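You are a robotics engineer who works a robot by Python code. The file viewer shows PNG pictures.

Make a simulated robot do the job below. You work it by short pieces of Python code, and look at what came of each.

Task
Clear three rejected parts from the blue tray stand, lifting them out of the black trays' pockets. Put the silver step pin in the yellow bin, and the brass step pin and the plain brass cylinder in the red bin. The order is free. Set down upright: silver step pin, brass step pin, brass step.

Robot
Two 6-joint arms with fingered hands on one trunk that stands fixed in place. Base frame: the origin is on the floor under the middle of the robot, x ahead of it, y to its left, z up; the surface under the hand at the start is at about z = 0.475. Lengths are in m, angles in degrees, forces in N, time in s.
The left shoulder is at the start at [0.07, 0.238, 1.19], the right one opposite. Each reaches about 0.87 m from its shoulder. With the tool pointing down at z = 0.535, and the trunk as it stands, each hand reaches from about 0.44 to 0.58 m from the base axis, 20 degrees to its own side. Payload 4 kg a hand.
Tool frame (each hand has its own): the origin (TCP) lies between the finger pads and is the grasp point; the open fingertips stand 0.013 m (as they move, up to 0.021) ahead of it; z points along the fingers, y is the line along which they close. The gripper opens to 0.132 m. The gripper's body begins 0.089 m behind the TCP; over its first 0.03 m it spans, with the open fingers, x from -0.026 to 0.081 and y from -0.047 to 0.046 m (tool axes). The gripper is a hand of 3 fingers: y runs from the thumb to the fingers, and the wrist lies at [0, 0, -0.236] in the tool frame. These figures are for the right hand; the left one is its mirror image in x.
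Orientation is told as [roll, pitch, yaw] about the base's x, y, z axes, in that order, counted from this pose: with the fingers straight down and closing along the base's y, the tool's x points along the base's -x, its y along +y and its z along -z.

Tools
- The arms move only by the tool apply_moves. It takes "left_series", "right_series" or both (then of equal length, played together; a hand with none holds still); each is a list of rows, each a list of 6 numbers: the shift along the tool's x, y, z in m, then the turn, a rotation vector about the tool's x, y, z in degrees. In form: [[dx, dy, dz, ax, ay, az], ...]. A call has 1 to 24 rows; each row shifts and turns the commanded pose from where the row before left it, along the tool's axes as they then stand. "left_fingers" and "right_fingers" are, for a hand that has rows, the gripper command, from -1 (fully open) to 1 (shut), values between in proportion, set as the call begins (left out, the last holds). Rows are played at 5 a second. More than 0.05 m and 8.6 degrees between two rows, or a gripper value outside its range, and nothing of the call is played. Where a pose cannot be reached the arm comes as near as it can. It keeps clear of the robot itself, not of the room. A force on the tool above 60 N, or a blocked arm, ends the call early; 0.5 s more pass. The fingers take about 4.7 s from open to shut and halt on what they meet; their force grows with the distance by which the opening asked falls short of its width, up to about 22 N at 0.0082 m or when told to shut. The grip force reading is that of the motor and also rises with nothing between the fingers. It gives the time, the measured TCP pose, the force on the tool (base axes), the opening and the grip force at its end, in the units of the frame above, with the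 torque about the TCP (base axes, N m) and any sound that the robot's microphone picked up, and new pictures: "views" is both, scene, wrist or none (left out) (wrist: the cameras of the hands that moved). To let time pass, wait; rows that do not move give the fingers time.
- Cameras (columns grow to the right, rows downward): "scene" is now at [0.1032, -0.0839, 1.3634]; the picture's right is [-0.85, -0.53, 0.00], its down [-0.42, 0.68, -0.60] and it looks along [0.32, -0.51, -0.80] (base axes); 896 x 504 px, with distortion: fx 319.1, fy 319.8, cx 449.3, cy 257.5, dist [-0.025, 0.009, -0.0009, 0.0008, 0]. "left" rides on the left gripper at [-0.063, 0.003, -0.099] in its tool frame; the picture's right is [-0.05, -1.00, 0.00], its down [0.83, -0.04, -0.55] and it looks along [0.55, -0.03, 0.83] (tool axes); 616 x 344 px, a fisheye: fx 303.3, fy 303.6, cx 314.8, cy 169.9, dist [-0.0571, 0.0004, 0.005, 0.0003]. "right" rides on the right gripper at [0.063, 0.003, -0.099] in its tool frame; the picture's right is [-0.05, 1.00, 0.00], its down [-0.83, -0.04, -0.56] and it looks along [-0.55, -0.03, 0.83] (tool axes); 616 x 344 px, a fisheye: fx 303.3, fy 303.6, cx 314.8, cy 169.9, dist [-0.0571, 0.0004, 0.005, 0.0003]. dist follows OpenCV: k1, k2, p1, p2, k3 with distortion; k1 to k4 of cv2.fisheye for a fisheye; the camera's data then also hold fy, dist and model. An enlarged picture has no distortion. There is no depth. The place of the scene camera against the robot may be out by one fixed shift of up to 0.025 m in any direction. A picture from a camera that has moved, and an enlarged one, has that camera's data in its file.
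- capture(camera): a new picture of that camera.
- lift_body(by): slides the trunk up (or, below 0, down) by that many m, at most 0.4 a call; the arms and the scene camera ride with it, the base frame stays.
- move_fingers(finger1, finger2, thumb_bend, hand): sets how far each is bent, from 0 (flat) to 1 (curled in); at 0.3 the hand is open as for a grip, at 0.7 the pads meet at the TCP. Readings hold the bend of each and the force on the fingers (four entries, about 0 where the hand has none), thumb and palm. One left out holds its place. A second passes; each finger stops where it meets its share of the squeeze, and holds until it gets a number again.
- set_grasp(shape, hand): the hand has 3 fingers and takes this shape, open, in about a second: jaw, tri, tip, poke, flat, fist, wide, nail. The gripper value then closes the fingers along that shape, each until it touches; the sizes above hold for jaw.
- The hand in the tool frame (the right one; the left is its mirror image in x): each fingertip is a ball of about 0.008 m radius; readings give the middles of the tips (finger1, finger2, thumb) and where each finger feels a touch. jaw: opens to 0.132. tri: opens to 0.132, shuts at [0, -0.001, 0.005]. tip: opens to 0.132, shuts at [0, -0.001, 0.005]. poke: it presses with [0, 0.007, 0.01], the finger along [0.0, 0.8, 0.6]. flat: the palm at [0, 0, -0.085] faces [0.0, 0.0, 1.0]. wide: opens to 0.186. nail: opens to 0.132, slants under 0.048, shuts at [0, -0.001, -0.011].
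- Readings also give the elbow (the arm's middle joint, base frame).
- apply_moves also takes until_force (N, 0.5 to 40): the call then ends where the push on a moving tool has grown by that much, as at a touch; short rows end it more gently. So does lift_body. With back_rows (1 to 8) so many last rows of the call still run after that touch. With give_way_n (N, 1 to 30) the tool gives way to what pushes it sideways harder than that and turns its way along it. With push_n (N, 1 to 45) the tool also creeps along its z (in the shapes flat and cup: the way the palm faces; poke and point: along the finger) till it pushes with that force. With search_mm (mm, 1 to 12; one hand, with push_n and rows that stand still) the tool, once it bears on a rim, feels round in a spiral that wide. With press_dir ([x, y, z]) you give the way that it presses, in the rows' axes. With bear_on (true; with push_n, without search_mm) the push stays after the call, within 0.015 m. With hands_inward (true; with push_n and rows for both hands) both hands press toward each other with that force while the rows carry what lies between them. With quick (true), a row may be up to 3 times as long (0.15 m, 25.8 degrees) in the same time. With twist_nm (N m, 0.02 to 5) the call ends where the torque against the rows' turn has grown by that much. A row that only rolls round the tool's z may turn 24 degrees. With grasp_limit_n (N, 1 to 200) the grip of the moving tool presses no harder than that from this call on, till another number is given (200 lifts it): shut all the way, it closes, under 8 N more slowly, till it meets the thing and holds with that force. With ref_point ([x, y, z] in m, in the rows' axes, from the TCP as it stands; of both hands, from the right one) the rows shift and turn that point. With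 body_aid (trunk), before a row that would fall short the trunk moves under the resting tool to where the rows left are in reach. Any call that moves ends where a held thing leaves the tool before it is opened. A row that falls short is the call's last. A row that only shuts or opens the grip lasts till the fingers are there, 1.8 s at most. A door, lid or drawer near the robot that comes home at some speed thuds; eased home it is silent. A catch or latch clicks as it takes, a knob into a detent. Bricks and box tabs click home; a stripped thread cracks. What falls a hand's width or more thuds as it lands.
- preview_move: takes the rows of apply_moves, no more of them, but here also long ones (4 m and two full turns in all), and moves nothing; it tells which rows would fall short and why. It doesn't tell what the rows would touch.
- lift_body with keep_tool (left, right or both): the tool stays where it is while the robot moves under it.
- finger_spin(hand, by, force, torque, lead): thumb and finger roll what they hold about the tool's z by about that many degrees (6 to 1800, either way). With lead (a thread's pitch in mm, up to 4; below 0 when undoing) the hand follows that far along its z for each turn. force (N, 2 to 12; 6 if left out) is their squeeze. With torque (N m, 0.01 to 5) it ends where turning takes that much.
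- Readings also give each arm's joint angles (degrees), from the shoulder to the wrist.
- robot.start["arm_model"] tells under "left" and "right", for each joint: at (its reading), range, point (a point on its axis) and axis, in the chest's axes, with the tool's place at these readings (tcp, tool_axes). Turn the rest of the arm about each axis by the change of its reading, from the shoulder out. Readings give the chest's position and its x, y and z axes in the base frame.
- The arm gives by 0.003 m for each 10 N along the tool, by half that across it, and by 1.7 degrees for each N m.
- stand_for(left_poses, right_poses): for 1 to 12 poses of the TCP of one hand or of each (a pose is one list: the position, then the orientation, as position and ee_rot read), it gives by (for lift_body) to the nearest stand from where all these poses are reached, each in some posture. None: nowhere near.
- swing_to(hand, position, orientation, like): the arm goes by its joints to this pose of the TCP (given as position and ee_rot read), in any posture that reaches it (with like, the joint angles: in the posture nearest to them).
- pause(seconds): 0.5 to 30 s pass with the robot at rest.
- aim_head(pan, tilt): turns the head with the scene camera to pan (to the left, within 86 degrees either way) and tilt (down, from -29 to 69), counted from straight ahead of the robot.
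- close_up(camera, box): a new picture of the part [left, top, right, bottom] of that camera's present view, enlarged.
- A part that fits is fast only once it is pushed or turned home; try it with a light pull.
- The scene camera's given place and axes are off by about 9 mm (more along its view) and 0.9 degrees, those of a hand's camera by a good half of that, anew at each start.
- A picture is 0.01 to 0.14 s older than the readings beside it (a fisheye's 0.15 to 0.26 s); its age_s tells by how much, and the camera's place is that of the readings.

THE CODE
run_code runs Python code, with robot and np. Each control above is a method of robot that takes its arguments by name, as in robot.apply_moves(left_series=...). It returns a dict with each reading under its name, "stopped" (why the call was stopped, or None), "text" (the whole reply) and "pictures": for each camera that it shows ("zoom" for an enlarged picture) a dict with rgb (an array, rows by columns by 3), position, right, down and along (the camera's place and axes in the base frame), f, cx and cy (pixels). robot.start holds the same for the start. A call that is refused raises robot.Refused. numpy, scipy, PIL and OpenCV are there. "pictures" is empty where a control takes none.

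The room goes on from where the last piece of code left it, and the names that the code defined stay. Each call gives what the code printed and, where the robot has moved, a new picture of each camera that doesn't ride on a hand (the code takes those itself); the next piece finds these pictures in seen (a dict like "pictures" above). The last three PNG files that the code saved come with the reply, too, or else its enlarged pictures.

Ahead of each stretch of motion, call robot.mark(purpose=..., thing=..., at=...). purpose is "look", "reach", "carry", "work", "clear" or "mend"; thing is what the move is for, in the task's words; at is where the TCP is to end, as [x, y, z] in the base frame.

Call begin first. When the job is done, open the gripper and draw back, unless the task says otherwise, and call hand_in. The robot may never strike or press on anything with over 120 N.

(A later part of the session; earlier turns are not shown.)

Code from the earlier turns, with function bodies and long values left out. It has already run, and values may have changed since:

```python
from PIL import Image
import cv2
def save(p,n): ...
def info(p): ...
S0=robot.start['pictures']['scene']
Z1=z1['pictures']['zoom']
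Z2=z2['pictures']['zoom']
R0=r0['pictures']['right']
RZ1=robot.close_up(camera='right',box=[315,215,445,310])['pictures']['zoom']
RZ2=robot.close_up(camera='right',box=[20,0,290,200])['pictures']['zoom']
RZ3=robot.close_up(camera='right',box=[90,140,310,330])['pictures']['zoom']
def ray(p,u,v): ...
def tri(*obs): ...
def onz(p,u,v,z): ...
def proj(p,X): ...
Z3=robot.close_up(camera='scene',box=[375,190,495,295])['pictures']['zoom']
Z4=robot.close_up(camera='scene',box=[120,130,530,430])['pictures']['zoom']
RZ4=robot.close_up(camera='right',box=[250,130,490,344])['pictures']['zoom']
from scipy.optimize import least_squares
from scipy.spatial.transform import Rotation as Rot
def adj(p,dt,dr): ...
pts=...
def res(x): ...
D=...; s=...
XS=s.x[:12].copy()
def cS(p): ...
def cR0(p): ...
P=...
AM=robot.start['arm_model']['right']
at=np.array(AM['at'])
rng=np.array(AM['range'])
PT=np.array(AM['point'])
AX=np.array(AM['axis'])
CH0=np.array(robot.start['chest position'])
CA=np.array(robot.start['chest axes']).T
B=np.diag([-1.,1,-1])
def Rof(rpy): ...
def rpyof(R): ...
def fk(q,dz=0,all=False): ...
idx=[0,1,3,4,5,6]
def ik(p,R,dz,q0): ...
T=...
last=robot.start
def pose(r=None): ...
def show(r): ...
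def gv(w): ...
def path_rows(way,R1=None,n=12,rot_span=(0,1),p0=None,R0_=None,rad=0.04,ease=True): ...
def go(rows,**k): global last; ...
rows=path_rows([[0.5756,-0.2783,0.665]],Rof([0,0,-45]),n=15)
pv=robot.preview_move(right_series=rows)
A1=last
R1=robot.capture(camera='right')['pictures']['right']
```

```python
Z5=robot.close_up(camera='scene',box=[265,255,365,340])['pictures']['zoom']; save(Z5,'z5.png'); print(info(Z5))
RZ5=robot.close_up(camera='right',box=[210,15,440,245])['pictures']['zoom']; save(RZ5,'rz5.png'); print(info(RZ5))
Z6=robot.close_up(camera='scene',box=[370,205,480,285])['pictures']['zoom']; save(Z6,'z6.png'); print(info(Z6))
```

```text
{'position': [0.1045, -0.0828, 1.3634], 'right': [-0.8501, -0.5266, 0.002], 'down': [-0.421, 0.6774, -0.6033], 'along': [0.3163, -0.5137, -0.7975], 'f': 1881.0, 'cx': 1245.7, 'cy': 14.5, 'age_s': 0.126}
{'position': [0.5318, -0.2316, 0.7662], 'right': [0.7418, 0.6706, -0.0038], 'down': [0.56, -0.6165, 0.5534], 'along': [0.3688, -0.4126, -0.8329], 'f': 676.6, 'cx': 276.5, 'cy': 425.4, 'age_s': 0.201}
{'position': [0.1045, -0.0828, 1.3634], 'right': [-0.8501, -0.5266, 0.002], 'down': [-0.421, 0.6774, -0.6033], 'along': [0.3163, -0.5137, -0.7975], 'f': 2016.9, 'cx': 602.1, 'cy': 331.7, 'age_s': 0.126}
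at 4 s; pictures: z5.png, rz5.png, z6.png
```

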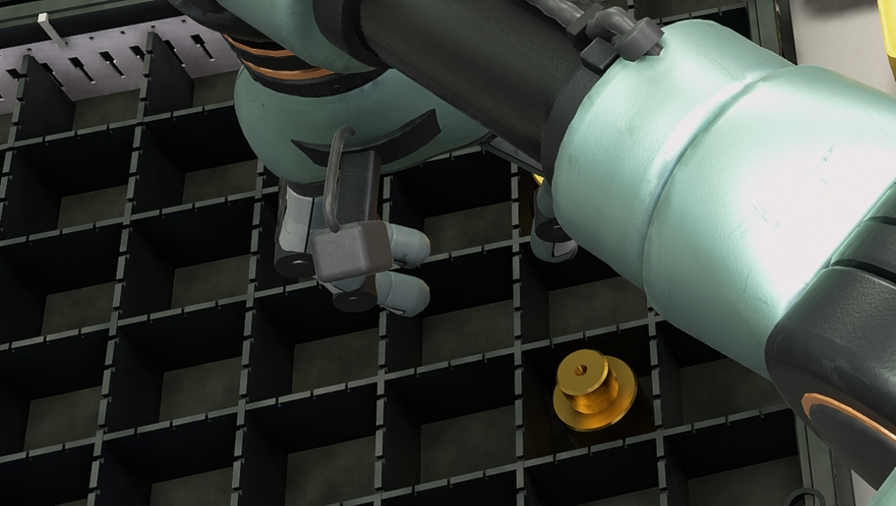

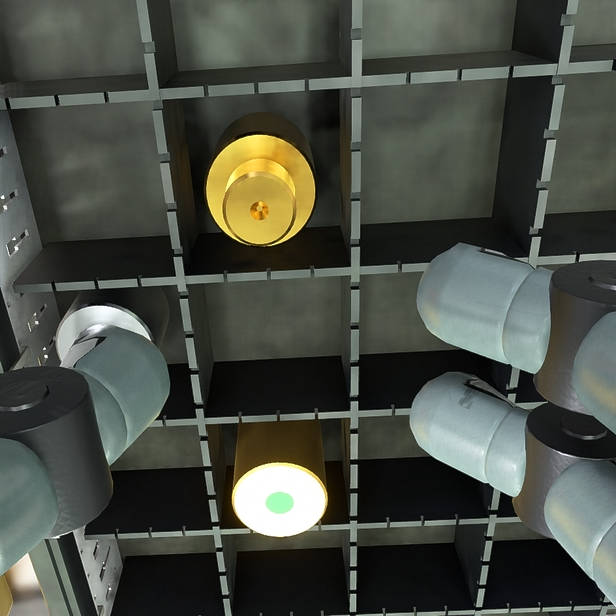

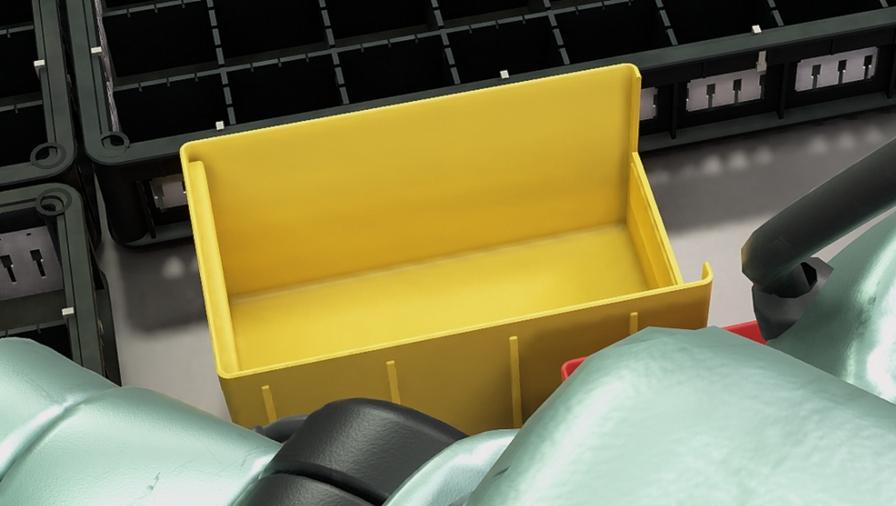

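```python
def tag(p,r,kind):
    p['kind']=kind; p['tool']=pose(r); return p
for p in (R0,RZ1,RZ2,RZ3,RZ4): tag(p,robot.start,'r')
for p in (S0,Z1,Z2,Z3,Z4): tag(p,robot.start,'s')
for p in (R1,RZ5): tag(p,A1,'r')
for p in (Z5,Z6): tag(p,A1,'s')
def cam(p,x=None):
    x=XS if x is None else x
    if p['kind']=='s': return adj(p,x[0:3],x[3:6])
    Rt=p['tool'][1]; return adj(p,Rt@x[6:9],Rt@x[9:12])
pts['cyl']+= [(RZ5,279.5,502.5)]; pts['brass']+=[(RZ5,259.5,210.5),(Z5,581,370)]
pts['g1']+=[(RZ5,181,280)]; pts['g2']+=[(RZ5,200,420)]; pts['g3']+=[(RZ5,355,271),(Z5,518,347)]; pts['g4']+=[(RZ5,155,95),(Z5,659,434)]; pts['g5']+=[(RZ5,354,414)]
pts['y1']+=[(Z6,221,377)]; pts['y2']+=[(Z6,181,146)]
def tips(r):
    p,R=pose(r); return [p+R@np.array(t) for t in r['right_fingertips']]
known=[(Z5,410,296,tips(A1)[0]),(Z5,411,247,tips(A1)[1])]
def fit(ZS=0.004):
    global XS,D
    names=list(pts)
    def res(x):
        r=[]; X=x[12:].reshape(-1,3); C={}
        def c(p):
            if id(p) not in C: C[id(p)]=cam(p,x)
            return C[id(p)]
        for i,n in enumerate(names):
            for (p,u,v) in pts[n]:
                o,d=ray(c(p),u,v); e=X[i]-o; r+=list(np.cross(e/np.linalg.norm(e),d)/0.002)
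        for p,u,v,Xk in known:
            o,d=ray(c(p),u,v); r+=list(np.cross(Xk-o,d)/0.001)
        r+=list(x[0:3]/0.015)+list(x[3:6]/np.radians(0.7))+list(x[6:9]/0.004)+list(x[9:12]/np.radians(0.4))
        D=dict(zip(names,X))
        r+=[(D['yb'][2]-0.475)/ZS,(D['ring1'][2]-D['ring2'][2])/0.001,(D['ring1'][2]-D['ring3'][2])/0.002]+[(D['g1'][2]-D[g][2])/0.001 for g in('g2','g3','g4','g5')]
        return np.array(r)
    x0=np.concatenate([np.zeros(12)]+[tri(*pts[n])[0] for n in names])
    s=least_squares(res,x0); print(s.cost,s.x[:3],np.degrees(s.x[3:6]),s.x[6:9],np.degrees(s.x[9:12]))
    XS=s.x[:12].copy(); D=dict(zip(names,s.x[12:].reshape(-1,3)))
    sd=np.sqrt(np.diag(np.linalg.inv(s.jac.T@s.jac)))[12:].reshape(-1,3)
    for n,e in zip(names,sd): print(n,D[n],e)
fit()
def overlay(p,spheres,name):
    im=np.array(p['rgb']).astype(np.uint8).copy(); c=cam(p)
    for X,r in spheres:
        d=X-c['position']; L=np.linalg.norm(d); d/=L; a=np.cross(d,[1,0,0]); a/=np.linalg.norm(a); b=np.cross(d,a)
        P=proj(c,np.array([X+r*(a*np.cos(t)+b*np.sin(t)) for t in np.linspace(0,2*np.pi,40)]))
        cv2.polylines(im,[np.round(P).astype(np.int32)],True,(255,0,0),1)
    Image.fromarray(im).save(name)
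overlay(RZ5,[(t,0.008) for t in tips(A1)],'o1.png'); overlay(Z5,[(t,0.008) for t in tips(A1)],'o2.png')
```

```text
9.578443200917171 [-0.0075 -0.0218 -0.0121] [ 0.1587 -0.1787 -0.9271] [-0.0035 -0.0024 -0.0018] [-0.1553  0.1703  0.1264]
cyl [ 0.6557 -0.3711  0.5494] [0.0016 0.0014 0.0029]
silver [ 0.5645 -0.374   0.547 ] [0.0035 0.0013 0.0039]
brass [ 0.5703 -0.2863  0.5465] [0.0017 0.0014 0.0028]
clip1 [ 0.484  -0.3353  0.5537] [0.003  0.0014 0.0038]
clip2 [ 0.5399 -0.3919  0.5546] [0.0035 0.0013 0.004 ]
clip3 [ 0.5911 -0.4438  0.5567] [0.0041 0.0014 0.0041]
g1 [ 0.5677 -0.3271  0.5334] [0.0016 0.0013 0.0026]
g2 [ 0.6106 -0.3701  0.5337] [0.0015 0.0013 0.0027]
g3 [ 0.6122 -0.2822  0.5338] [0.0017 0.0014 0.0027]
g4 [ 0.5244 -0.2846  0.5326] [0.0018 0.0014 0.0026]
g5 [ 0.656  -0.3257  0.5335] [0.0016 0.0014 0.0027]
ring1 [ 0.4349 -0.2858  0.5538] [0.0024 0.0016 0.0032]
ring2 [ 0.6971 -0.5458  0.5539] [0.0038 0.002  0.0033]
ring3 [ 1.1066 -0.1446  0.5534] [0.0077 0.0037 0.0036]
y1 [ 0.5233 -0.4766  0.6051] [0.0032 0.0014 0.0035]
y2 [ 0.6266 -0.5793  0.6059] [0.0041 0.0023 0.0038]
yb [ 0.525 -0.482  0.478] [0.0034 0.0017 0.0034]
at 4 s; pictures: o1.png, o2.png
```

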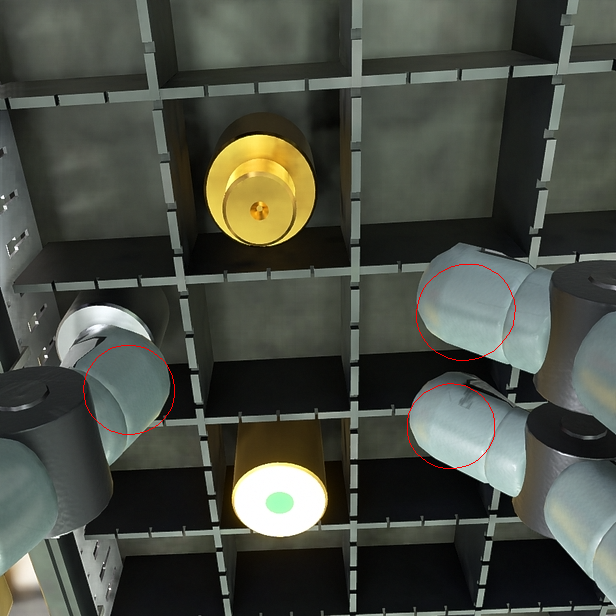

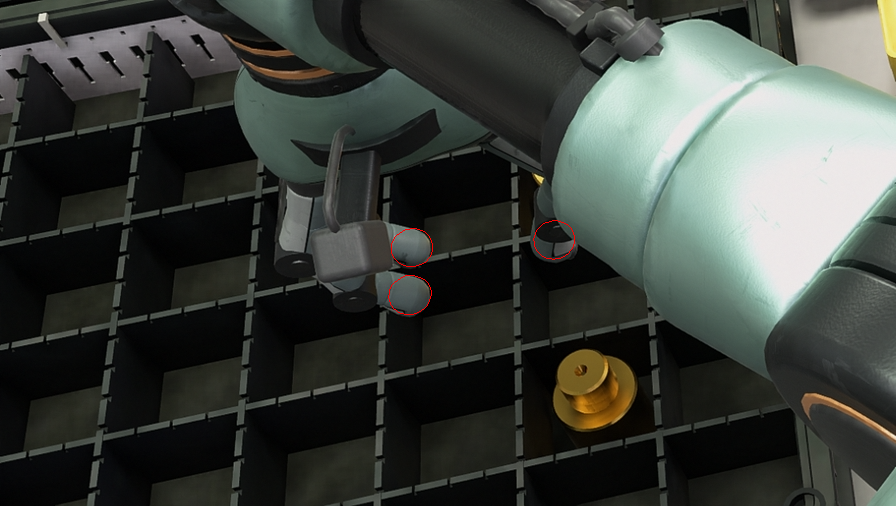

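```python
tp=tips(A1); t0=tips(robot.start)
known+= [(RZ5,465,299,tp[0]),(RZ5,452,416,tp[1]),(RZ5,125,378,tp[2])]
fit()
def intool(p,u,v,xplane):
    o,d=ray(cam(p),u,v); P,R=p['tool']; o=R.T@(o-P); d=R.T@d
    return o+d*(xplane-o[0])/d[0]
print('thumb distal cap',intool(R1,204,161,0.011),'thumb mid cap',intool(R1,122,221,0.012))
print('f1 distal cap',intool(R1,455,112,0.022),'f1 mid cap',intool(R1,529,163,0.024))
print('f2 distal cap',intool(R1,441,171,-0.002))
overlay(R0,[(t,0.008) for t in t0],'o1.png'); overlay(RZ5,[(t,0.008) for t in tp],'o2.png')
RZ6=tag(robot.close_up(camera='right',box=[90,40,570,344])['pictures']['zoom'],A1,'r'); save(RZ6,'rz6.png'); print(RZ6['f'],RZ6['cx'],RZ6['cy'])
```

```text
10.71114650503637 [-0.0058 -0.0175 -0.018 ] [-0.2237 -0.3105 -1.0275] [-0.0057 -0.002  -0.0018] [-0.0853  0.231   0.2724]
cyl [ 0.6564 -0.3723  0.5498] [0.0012 0.0011 0.0023]
silver [ 0.5657 -0.3749  0.5471] [0.0034 0.0011 0.0035]
brass [ 0.5715 -0.2875  0.5467] [0.001  0.0009 0.0021]
clip1 [ 0.4855 -0.3361  0.5539] [0.0027 0.0012 0.0034]
clip2 [ 0.5413 -0.3927  0.5546] [0.0034 0.001  0.0036]
clip3 [ 0.5925 -0.4446  0.5565] [0.004  0.0012 0.0037]
g1 [ 0.5688 -0.3282  0.5338] [0.0009 0.0009 0.0019]
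g2 [ 0.6115 -0.3712  0.534 ] [0.0009 0.001  0.002 ]
g3 [ 0.6133 -0.2836  0.5341] [0.001  0.0009 0.0021]
g4 [ 0.5257 -0.2857  0.5329] [0.0011 0.0009 0.0019]
g5 [ 0.6569 -0.3271  0.5338] [0.0011 0.001  0.0021]
ring1 [ 0.4368 -0.2864  0.5536] [0.0019 0.0013 0.0028]
ring2 [ 0.6985 -0.5469  0.5537] [0.0037 0.0018 0.0028]
ring3 [ 1.1063 -0.1475  0.5531] [0.0071 0.003  0.0032]
y1 [ 0.5249 -0.4772  0.6049] [0.003  0.0012 0.0031]
y2 [ 0.6284 -0.5803  0.6054] [0.0039 0.0022 0.0034]
yb [ 0.5265 -0.4828  0.478 ] [0.0031 0.0015 0.0034]
thumb distal cap [ 0.011 -0.039 -0.021] thumb mid cap [ 0.012  -0.0555 -0.0517]
f1 distal cap [ 0.022   0.0442 -0.0156] f1 mid cap [ 0.024   0.0509 -0.0507]
f2 distal cap [-0.002   0.0431 -0.0145]
224.4 268.4 267.8
at 4 s; pictures: o1.png, o2.png, rz6.png
```

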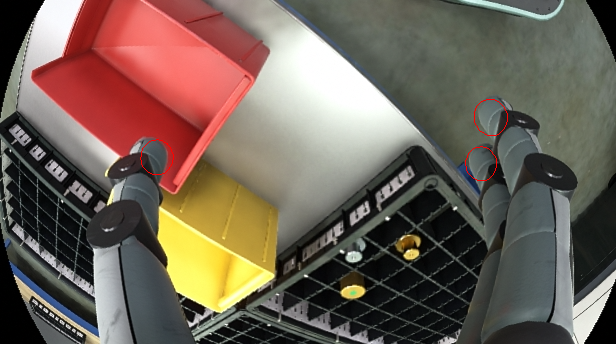

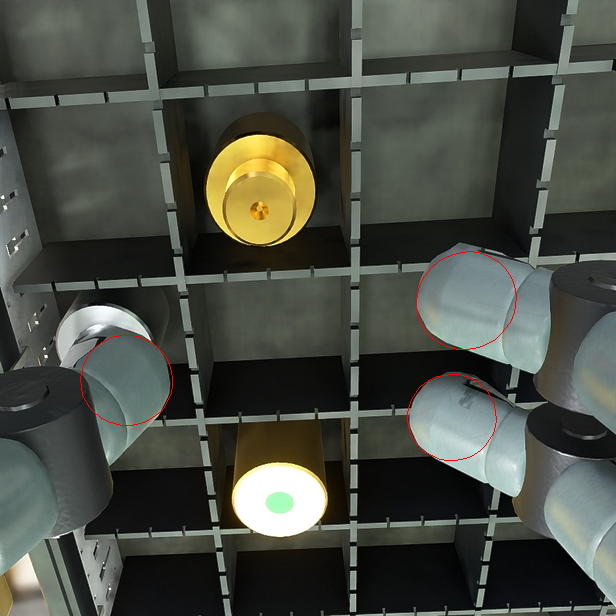

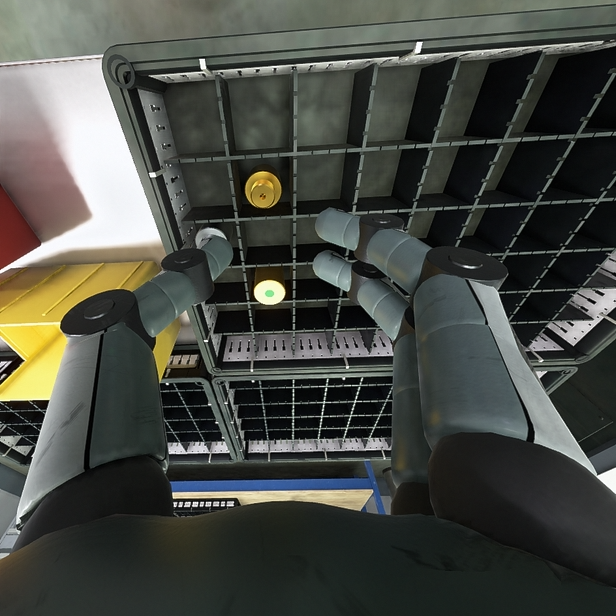

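```python
robot.mark(purpose='reach',thing='brass step pin',at=[0.5753,-0.2782,0.612])
last=robot.lift_body(by=-0.055); show(last); A2=last
RZ7=tag(robot.close_up(camera='right',box=[195,30,445,280])['pictures']['zoom'],A2,'r'); save(RZ7,'rz7.png')
for n in ('brass','cyl','silver','g1','g2','g3','g4','g5'): print(n,proj(cam(RZ7),D[n]))
```

```text
stopped: None
  t 5.4
  right_position [0.5739, -0.2774, 0.6123]
  right_ee_rot [-0.1, 0.0, -44.9]
  right_wrist_force [-0.2, -0.1, -0.2]
  right_moment [0.0, 0.02, 0.02]
  right_finger_gap 0.0412
  right_gripper_force 0.0
  right_shape jaw
  right_bend [0.58, 0.58, 0.57]
  right_finger forces [0.1, 0.0, 0.0, 0.0, 0.1, 0.0]
  right_fingertips [[0.0117, 0.0288, 0.0043], [-0.0116, 0.0285, 0.0048], [0.0002, -0.0299, 0.0038]]
  right_joint angles [30.3, 4.6, 0.0, 60.8, 3.9, -91.2, -47.4]
  right_elbow [0.2558, -0.2646, 0.876]
  chest position [0.0034, -0.0008, 1.1355]
brass [[270.2246 205.4518]]
cyl [[294.0703 515.1634]]
silver [[ 82.8458 385.2353]]
g1 [[181.0533 277.1758]]
g2 [[205.4979 424.8077]]
g3 [[380.9101 267.6365]]
g4 [[145.173   70.8232]]
g5 [[377.2841 419.1539]]
at 5 s; pictures: scene, rz7.png
```

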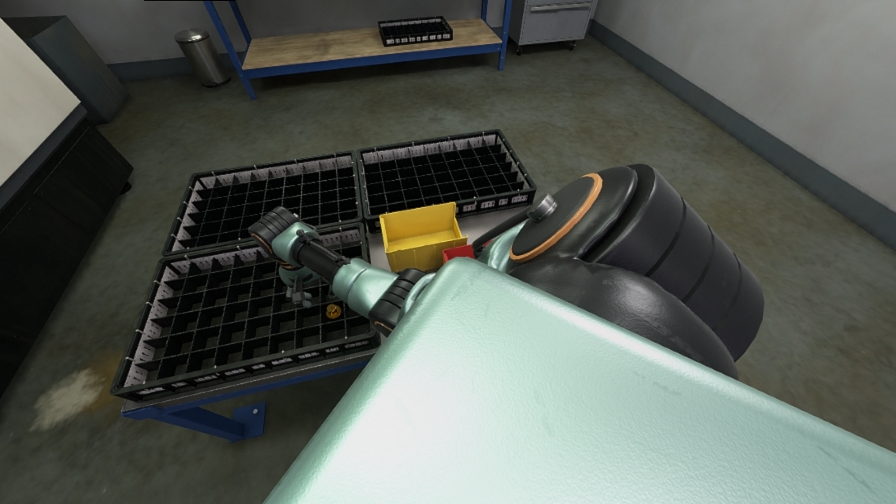

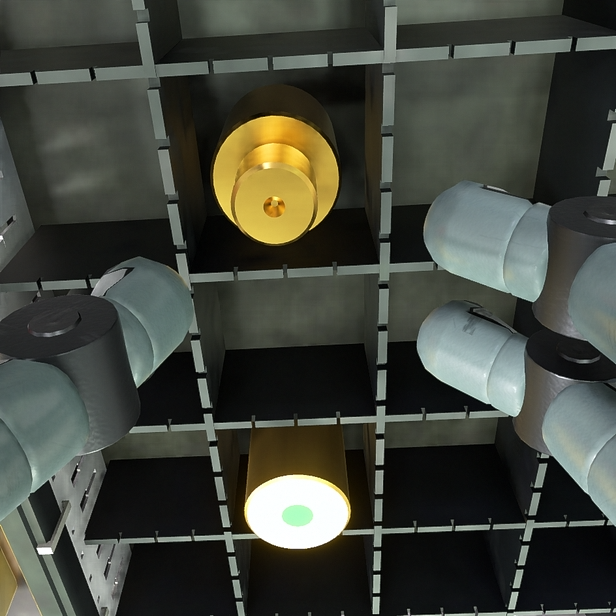

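```python
for n,uv in dict(brass=(274,207),cyl=(297,515.5),g1=(184,278),g2=(209,426),g3=(384.5,268.5),g4=(150,71),g5=(380.5,419.5)).items(): pts[n].append((RZ7,*uv))
fit()
def circles(p,cs,name):
    im=cv2.resize(np.array(p['rgb']).astype(np.uint8),None,fx=2,fy=2); c=cam(p)
    for X,r in cs:
        P=proj(c,np.array([np.array(X)+r*np.array([np.cos(t),np.sin(t),0]) for t in np.linspace(0,2*np.pi,60)]))
        cv2.polylines(im,[np.round(P*2+.5).astype(np.int32)],True,(255,0,0),1)
    Image.fromarray(im).save(name)
def circfit(p,uvs,xy,z0,r0):
    f=lambda x:[np.linalg.norm(onz(cam(p),u,v,x[0])[:2]-xy)-x[1] for u,v in uvs]
    s=least_squares(f,[z0,r0]); return s.x,s.fun
b=D['brass']
print('shoulder',circfit(RZ7,[(277,116),(213,176),(340,176)],b[:2],.525,.02))
print('foot',circfit(RZ7,[(280,84),(235,105),(322,108)],b[:2],.48,.02))
print('stub',circfit(RZ7,[(231,204),(318,204),(274,246),(275,162)],b[:2],.546,.012))
circles(RZ7,[(b,.0118),([b[0],b[1],.528],.02),([b[0],b[1],.483],.02),(D['cyl'],.02)],'o1.png')
circles(Z1,[(b,.0118),([b[0],b[1],.528],.02),([b[0],b[1],.483],.02),(D['cyl'],.02),(D['silver'],.0115),([*D['silver'][:2],.528],.02)],'o2.png')
```

```text
16.30170264620009 [-0.0083 -0.0204 -0.0201] [ 0.092  -0.599  -1.1279] [-0.0056 -0.0033 -0.0014] [-0.6874  0.1856  0.3911]
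cyl [ 0.6569 -0.3714  0.5498] [0.001 0.001 0.002]
silver [ 0.5662 -0.3739  0.5471] [0.0034 0.001  0.0034]
brass [ 0.5723 -0.2865  0.5476] [0.0009 0.0008 0.002 ]
clip1 [ 0.4859 -0.335   0.5542] [0.0027 0.0011 0.0033]
clip2 [ 0.5418 -0.3917  0.5544] [0.0034 0.001  0.0035]
clip3 [ 0.5931 -0.4439  0.5557] [0.004  0.0012 0.0037]
g1 [ 0.5695 -0.327   0.5342] [0.0008 0.0008 0.0017]
g2 [ 0.6123 -0.37    0.5342] [0.0008 0.0009 0.0018]
g3 [ 0.6142 -0.2826  0.5348] [0.001  0.0008 0.0019]
g4 [ 0.5268 -0.2843  0.5332] [0.0009 0.0007 0.0017]
g5 [ 0.6576 -0.3261  0.5343] [0.001  0.0009 0.0019]
ring1 [ 0.4375 -0.2851  0.5542] [0.0019 0.0012 0.0026]
ring2 [ 0.6963 -0.5455  0.5541] [0.0035 0.0017 0.0027]
ring3 [ 1.1102 -0.1472  0.5544] [0.007 0.003 0.003]
y1 [ 0.5253 -0.4767  0.6036] [0.003  0.0012 0.003 ]
y2 [ 0.6292 -0.5805  0.6029] [0.0039 0.0022 0.0033]
yb [ 0.5265 -0.481   0.4773] [0.003  0.0014 0.0033]
shoulder (array([0.5268, 0.019 ]), array([-0.0001, -0.0006,  0.0007]))
foot (array([0.4827, 0.0192]), array([-0.    , -0.0004,  0.0004]))
stub (array([0.5469, 0.0119]), array([-0.0003,  0.0003,  0.    ,  0.    ]))
at 5 s; pictures: o1.png, o2.png
```

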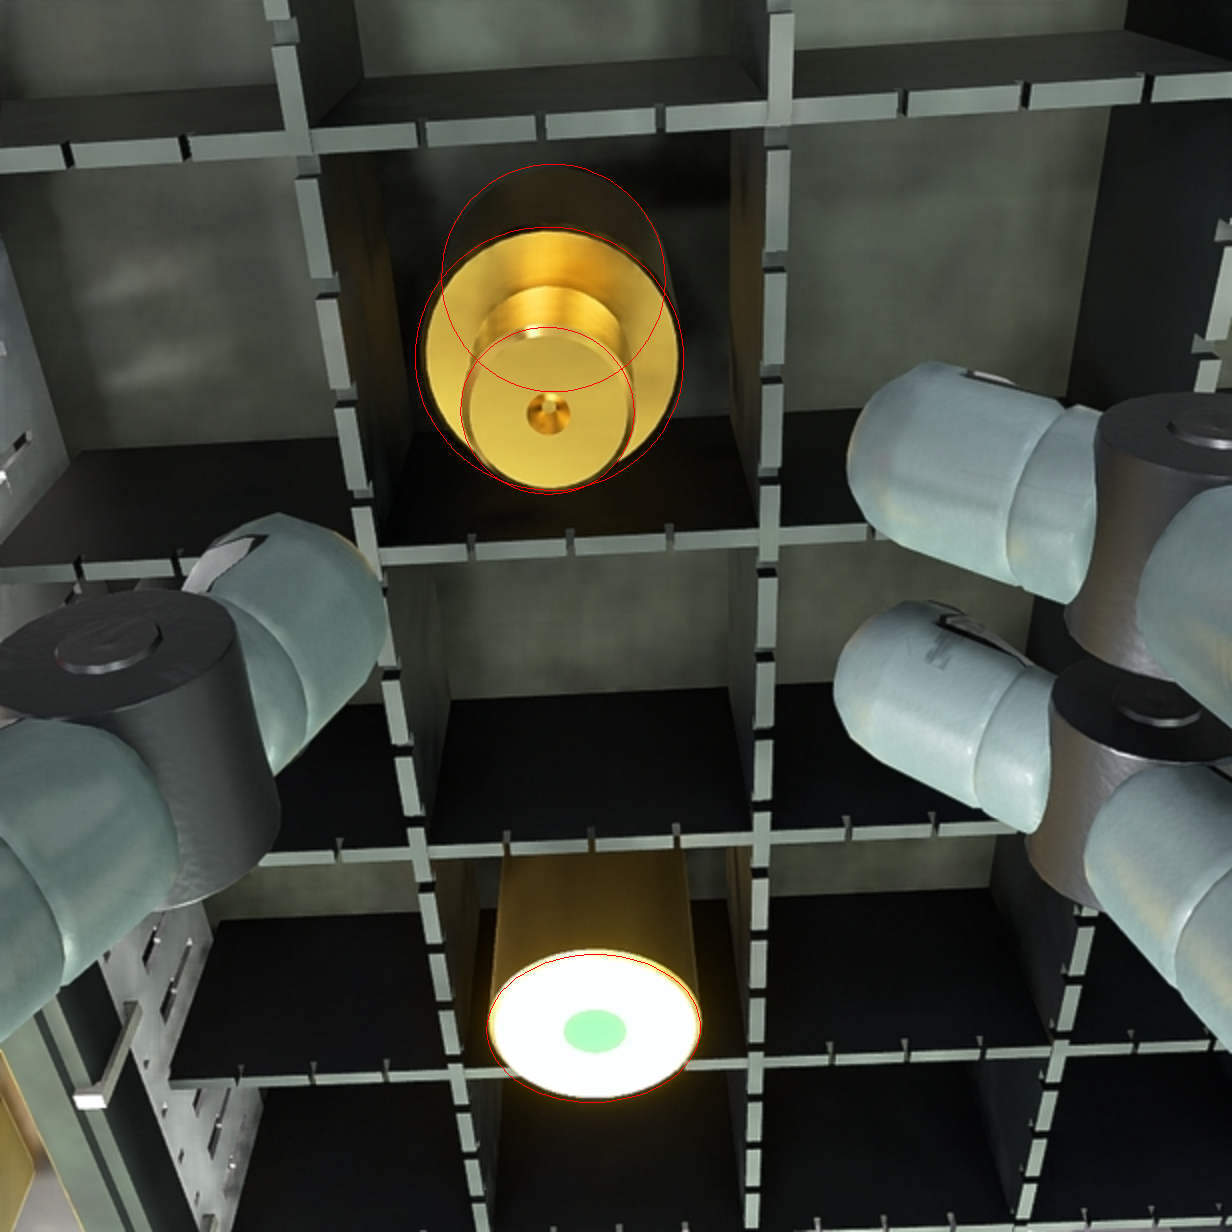

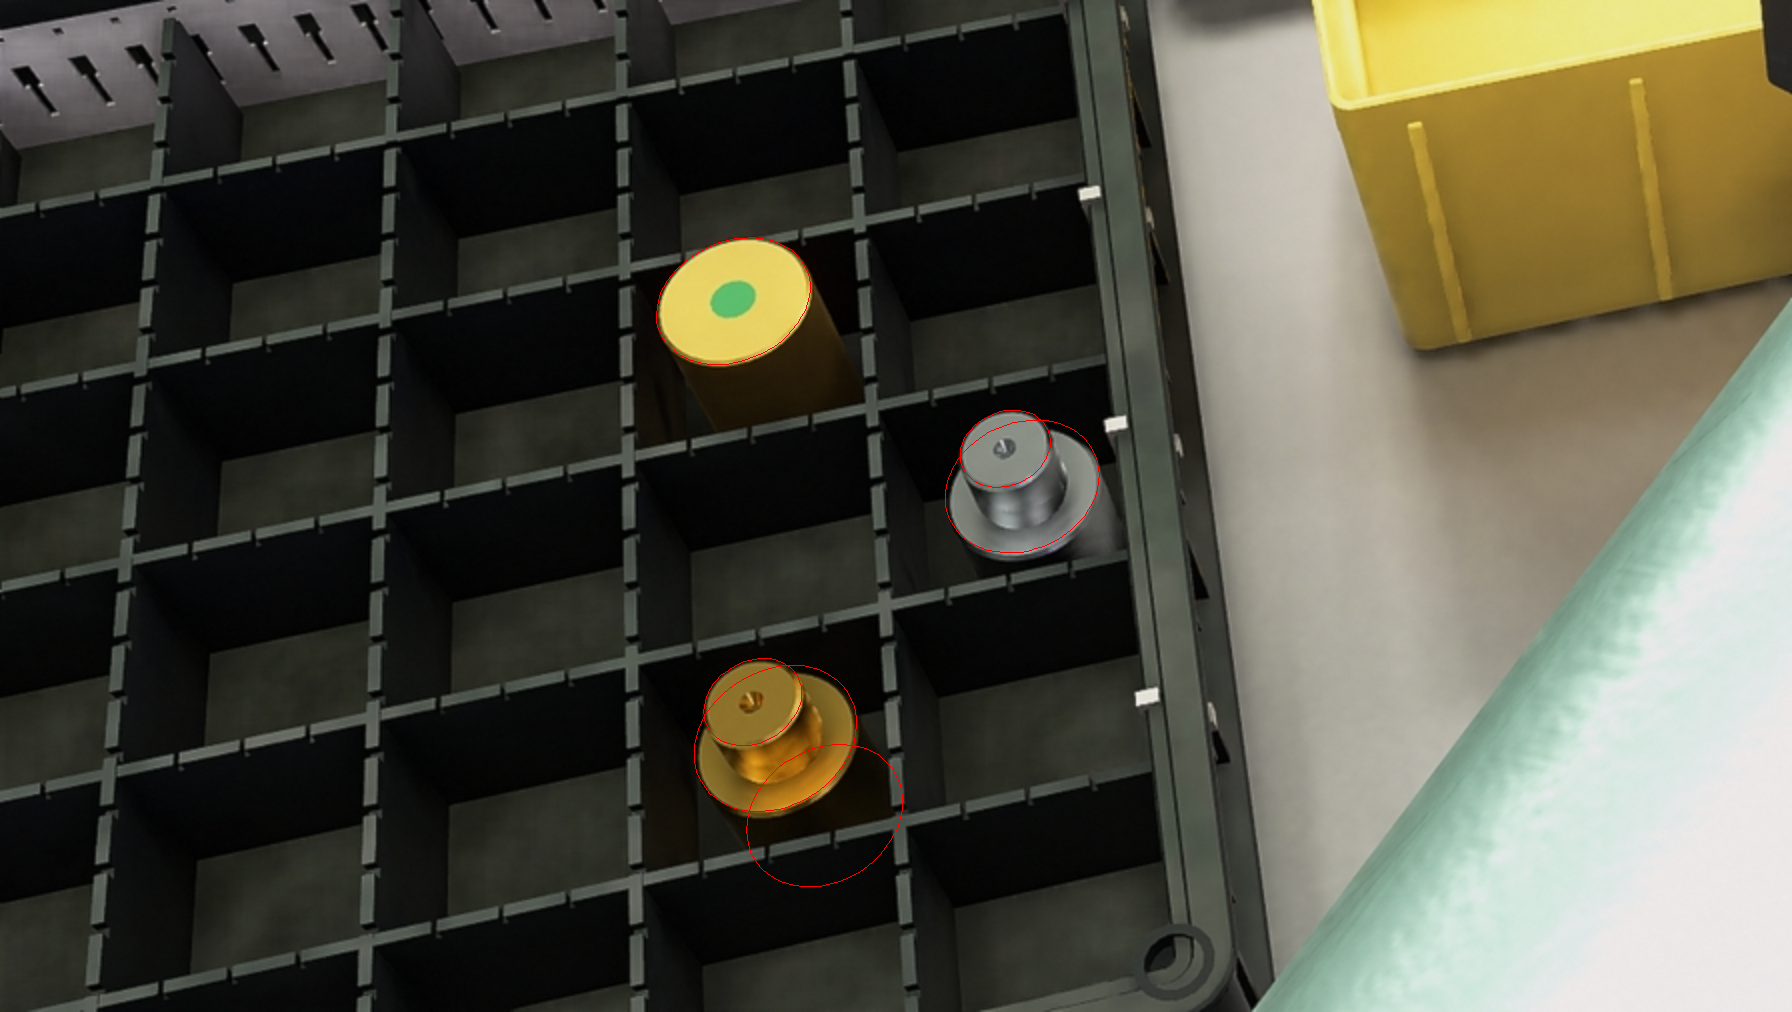

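```python
Rg=Rof([0,0,-45]); tgt=D['brass']-0.0015*Rg[:,1]
robot.mark(purpose='reach',thing='brass step pin',at=[float(tgt[0]),float(tgt[1]),0.545])
go(path_rows([[tgt[0],tgt[1],0.566]],Rg,n=6),right_fingers=gv(0.027)); A3=last
RZ8=tag(robot.close_up(camera='right',box=[230,50,410,230])['pictures']['zoom'],A3,'r')
b=D['brass']; p,R=pose()
print(tgt, R.T@(b-p))
circles(RZ8,[(b,.0118),([b[0],b[1],.527],.02)]+[([t[0],t[1],b[2]],.0085) for t in tips(last)],'o1.png')
```

```text
max step 0.0114 0.03
stopped: None
  t 6.9
  right_position [0.5715, -0.2887, 0.5662]
  right_ee_rot [-0.2, 0.1, -44.9]
  right_wrist_force [-1.0, -0.3, 0.1]
  right_moment [-0.01, 0.03, 0.02]
  right_finger_gap 0.0285
  right_gripper_force 0.0
  right_shape jaw
  right_bend [0.62, 0.62, 0.61]
  right_finger forces [0.0, 0.1, 0.1, 0.1, 0.1, 0.0]
  right_fingertips [[0.0122, 0.0209, 0.0048], [-0.0119, 0.0211, 0.0045], [0.0005, -0.0231, 0.0046]]
  right_joint angles [31.8, 5.4, 0.0, 49.9, 4.5, -81.9, -48.6]
  right_elbow [0.2633, -0.2702, 0.8786]
  chest position [0.0035, -0.0008, 1.1355]
[ 0.5712 -0.2876  0.5476] [0.001  0.0022 0.0186]
at 7 s; pictures: scene, o1.png
```

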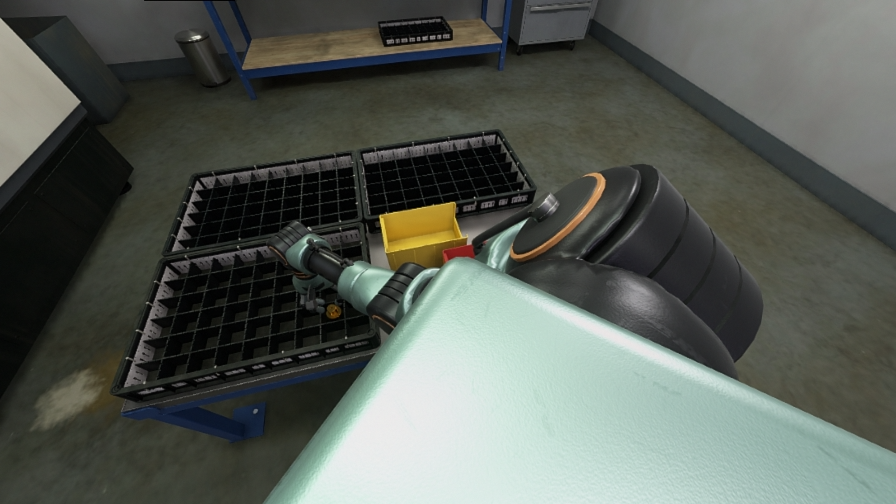

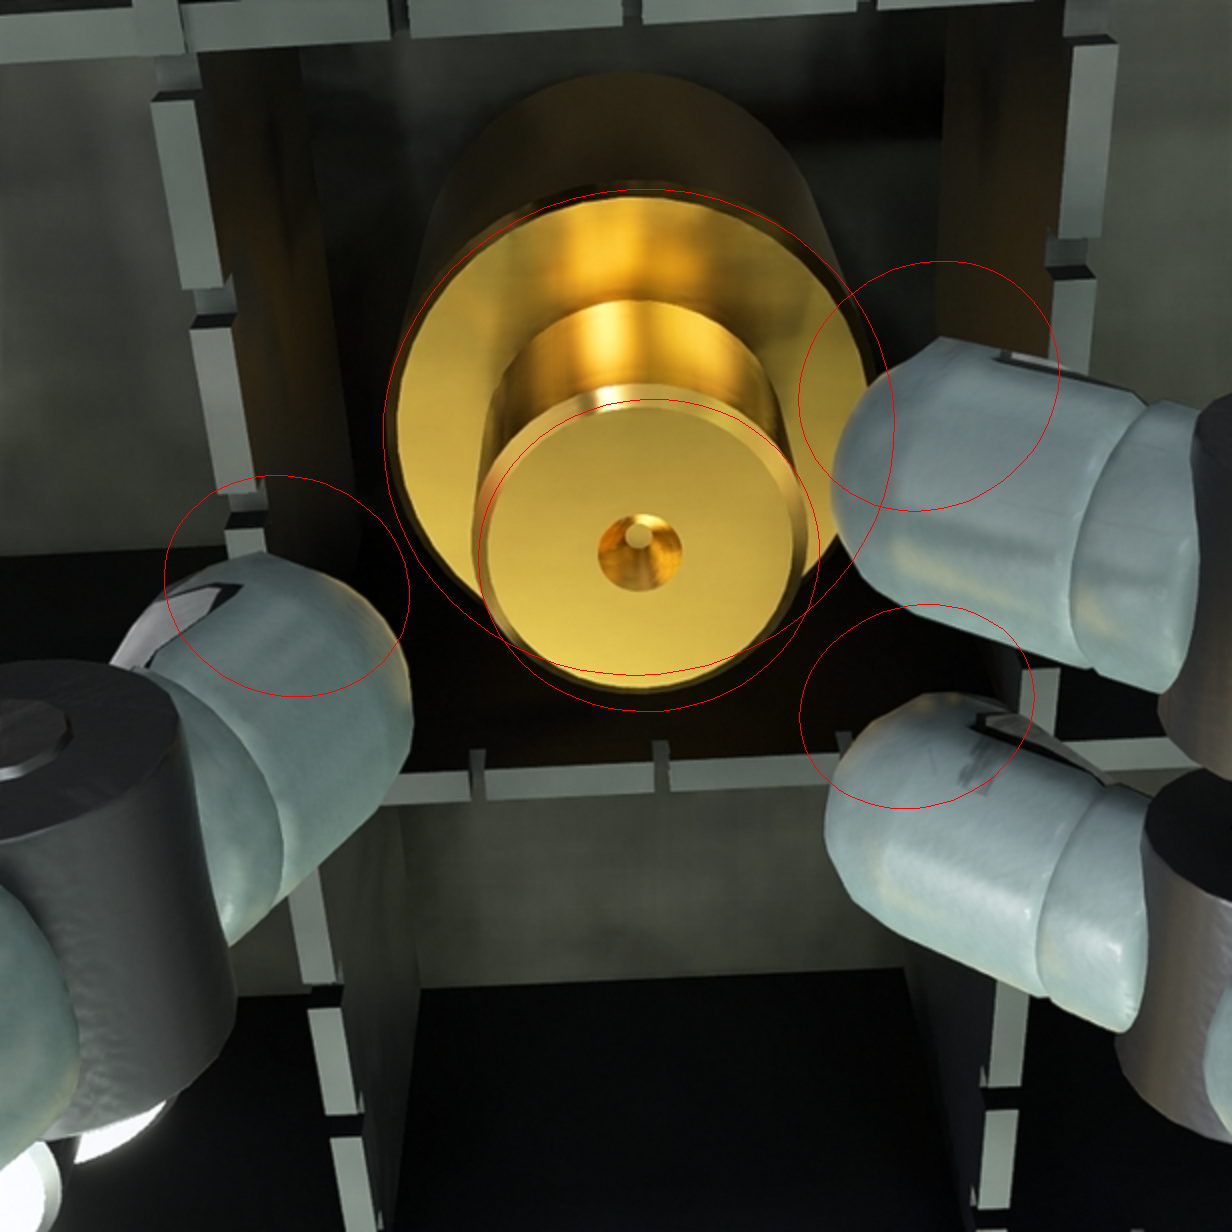

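```python
b2=onz(cam(RZ8),319.7,276,0.5468); print(R.T@(b2-p))
tgt=b2-0.001*Rg[:,1]
go(path_rows([[tgt[0],tgt[1],0.559],[tgt[0],tgt[1],0.5435]],Rg,n=7,rad=0.004),until_force=3); A4=last
RZ9=tag(robot.close_up(camera='right',box=[230,70,410,250])['pictures']['zoom'],A4,'r')
circles(RZ9,[(b2,.0118),([b2[0],b2[1],.527],.02)],'o1.png')
print(last['text'])
```

```text
[0.0014 0.0016 0.0194]
max step 0.0049 0.05
stopped: None
  t 8.6
  right_position [0.5712, -0.2865, 0.5429]
  right_ee_rot [0.2, -0.1, -44.9]
  right_wrist_force [0.3, 0.6, 0.5]
  right_moment [0.01, 0.04, 0.01]
  right_finger_gap 0.0271
  right_gripper_force 0.1
  right_shape jaw
  right_bend [0.62, 0.62, 0.62]
  right_finger forces [0.0, 0.1, 0.0, 0.0, 0.0, 0.0]
  right_fingertips [[0.0122, 0.0209, 0.0048], [-0.0119, 0.0211, 0.0045], [-0.0001, -0.0225, 0.0043]]
  right_joint angles [33.0, 5.0, 0.0, 43.5, 4.5, -76.4, -48.9]
  right_elbow [0.2692, -0.2668, 0.8837]
  chest position [0.0035, -0.0008, 1.1355]
t: 8.6
left_position: [0.4317, 0.2382, 0.6687]
left_ee_rot: [0.1, 0.2, 0.0]
left_wrist_force: [0.7, 0.6, -0.1]
left_moment: [-0.01, -0.03, 0.03]
left_finger_gap: 0.1319
left_gripper_force: 0.0
left_shape: jaw
left_bend: [0.3, 0.3, 0.3]
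left_finger forces: [0.0, 0.1, 0.0, 0.0, 0.0, 0.0]
left_fingertips: [[-0.0123, 0.0748, 0.0047], [0.0118, 0.0744, 0.0046], [-0.0002, -0.075, 0.0043]]
left_joint angles: [4.7, 0.0, 0.0, 107.0, -0.1, -111.7, 90.0]
left_elbow: [0.1272, 0.2397, 0.8153]
right_position: [0.5712, -0.2865, 0.5429]
right_ee_rot: [0.2, -0.1, -44.9]
right_wrist_force: [0.3, 0.6, 0.5]
right_moment: [0.01, 0.04, 0.01]
right_finger_gap: 0.0271
right_gripper_force: 0.1
right_shape: jaw
right_bend: [0.62, 0.62, 0.62]
right_finger forces: [0.0, 0.1, 0.0, 0.0, 0.0, 0.0]
right_fingertips: [[0.0122, 0.0209, 0.0048], [-0.0119, 0.0211, 0.0045], [-0.0001, -0.0225, 0.0043]]
right_joint angles: [33.0, 5.0, 0.0, 43.5, 4.5, -76.4, -48.9]
right_elbow: [0.2692, -0.2668, 0.8837]
right joints allow a turn about the tool's z of: [220.0, -120.0]
trunk travel left (down, up): [-0.58, 0.36]
chest position: [0.0035, -0.0008, 1.1355]
chest axes: [[1.0, 0.0, -0.0025], [0.0, 1.0, 0.0002], [0.0025, -0.0002, 1.0]]
head pan, tilt: [-58.2, 52.8]
at 9 s; pictures: scene, o1.png
```

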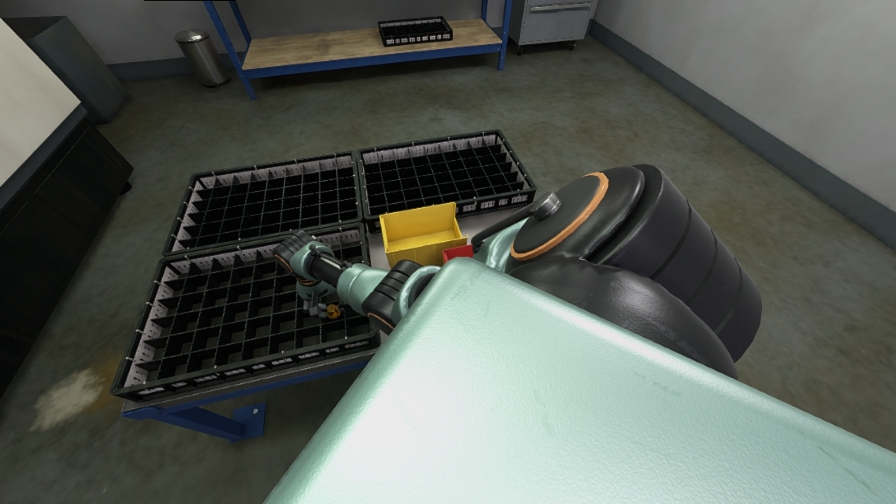

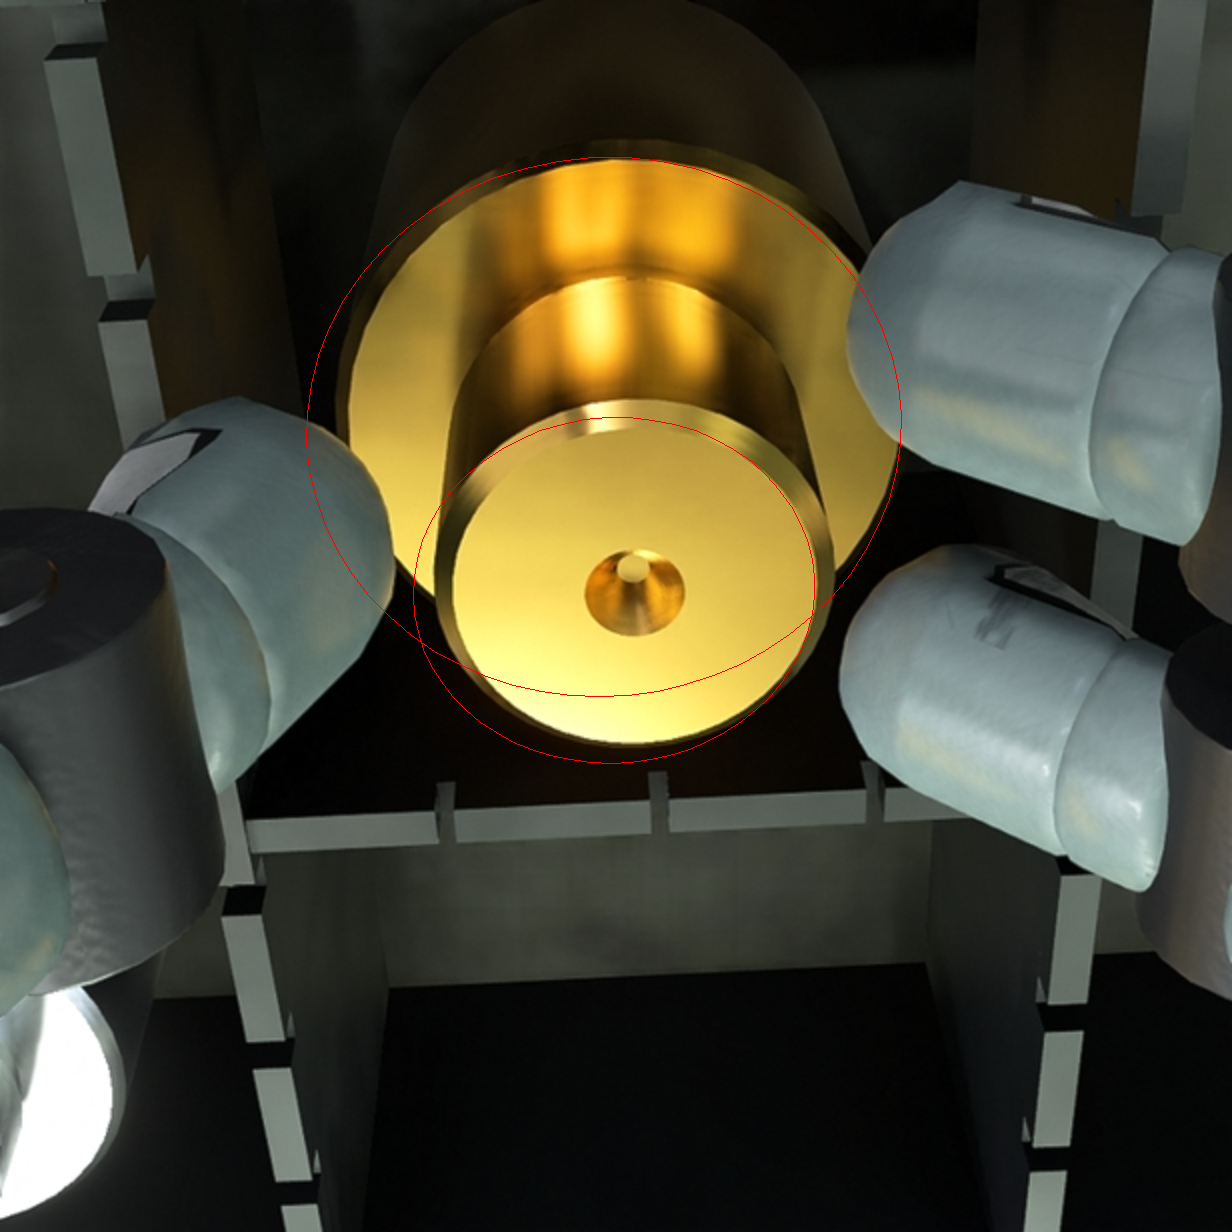

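```python
go([[0,0,0,0,0,0]],right_fingers=1); A5=last
RZ10=tag(robot.close_up(camera='right',box=[230,70,410,250])['pictures']['zoom'],A5,'r'); save(RZ10,'rz10.png')
```

```text
stopped: None
  t 10.5
  right_position [0.571, -0.2865, 0.5425]
  right_ee_rot [0.3, -0.1, -44.9]
  right_wrist_force [0.6, -0.8, -1.1]
  right_mean force [-0.22, 0.1, 0.13]
  right_moment [-0.01, -0.05, 0.02]
  right_finger_gap 0.0157
  right_gripper_force 15.8
  right_shape jaw
  right_bend [0.69, 0.65, 0.65]
  right_finger forces [5.0, 8.1, 0.1, 0.0, 11.8, 0.0]
  right_fingertips [[0.0123, 0.0101, 0.0046], [-0.0127, 0.0168, 0.0057], [0.0006, -0.0161, 0.003]]
  right_touch [[0.0058, 0.0078, 0.0035], [-0.0092, 0.0123, 0.0048], [-0.001, -0.0104, 0.0033]]
  right_joint angles [32.9, 5.0, 0.0, 43.6, 4.6, -76.4, -48.9]
  right_elbow [0.2692, -0.2668, 0.8837]
  chest position [0.0036, -0.0008, 1.1355]
at 10 s; pictures: scene, rz10.png
```

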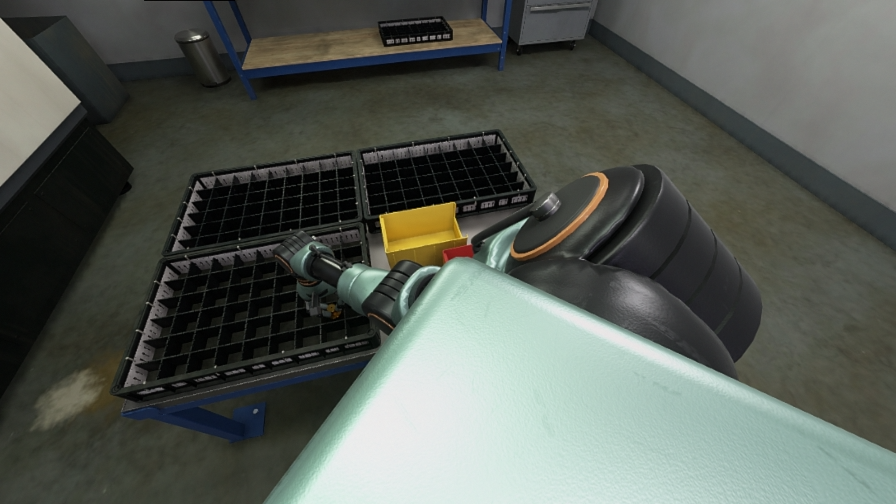

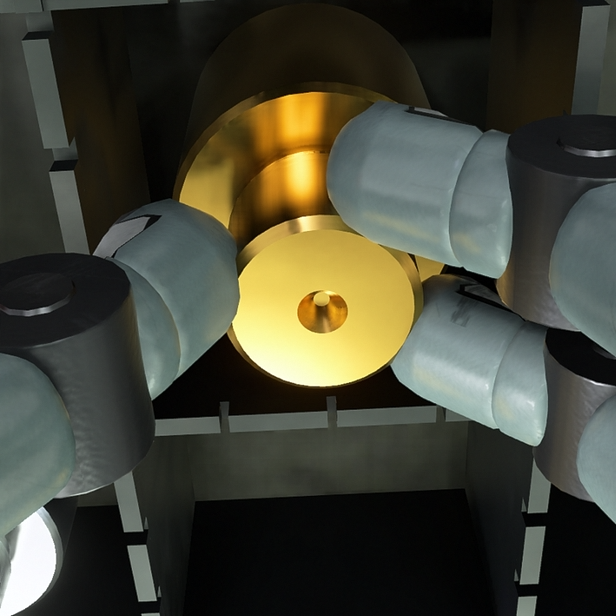

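```python
p,R=pose()
robot.mark(purpose='carry',thing='brass step pin',at=[float(p[0]),float(p[1]),0.70])
go(path_rows([p+[0,0,0.035]],Rg,n=5)); A6=last
RZ11=tag(robot.close_up(camera='right',box=[230,70,410,250])['pictures']['zoom'],A6,'r'); save(RZ11,'rz11.png')
Z7=tag(robot.close_up(camera='scene',box=[290,275,370,335])['pictures']['zoom'],A6,'s'); save(Z7,'z7.png')
```

```text
max step 0.0104 0.1
stopped: None
  t 12.0
  right_position [0.5713, -0.2864, 0.5768]
  right_ee_rot [0.3, 0.0, -45.4]
  right_wrist_force [0.7, 0.0, -5.4]
  right_moment [-0.02, -0.02, 0.01]
  right_finger_gap 0.0156
  right_gripper_force 21.5
  right_shape jaw
  right_bend [0.7, 0.65, 0.65]
  right_finger forces [7.7, 12.4, 0.0, 0.0, 17.5, 0.0]
  right_fingertips [[0.0126, 0.0092, 0.0043], [-0.0127, 0.0168, 0.0057], [0.0006, -0.0161, 0.003]]
  right_touch [[0.0066, 0.0068, 0.0036], [-0.0083, 0.0126, 0.0045], [-0.0011, -0.01, 0.0028]]
  right_joint angles [30.4, 5.4, 0.0, 54.4, 4.9, -84.7, -47.8]
  right_elbow [0.257, -0.2689, 0.873]
  chest position [0.0037, 0.0006, 1.1331]
at 12 s; pictures: scene, rz11.png, z7.png
```

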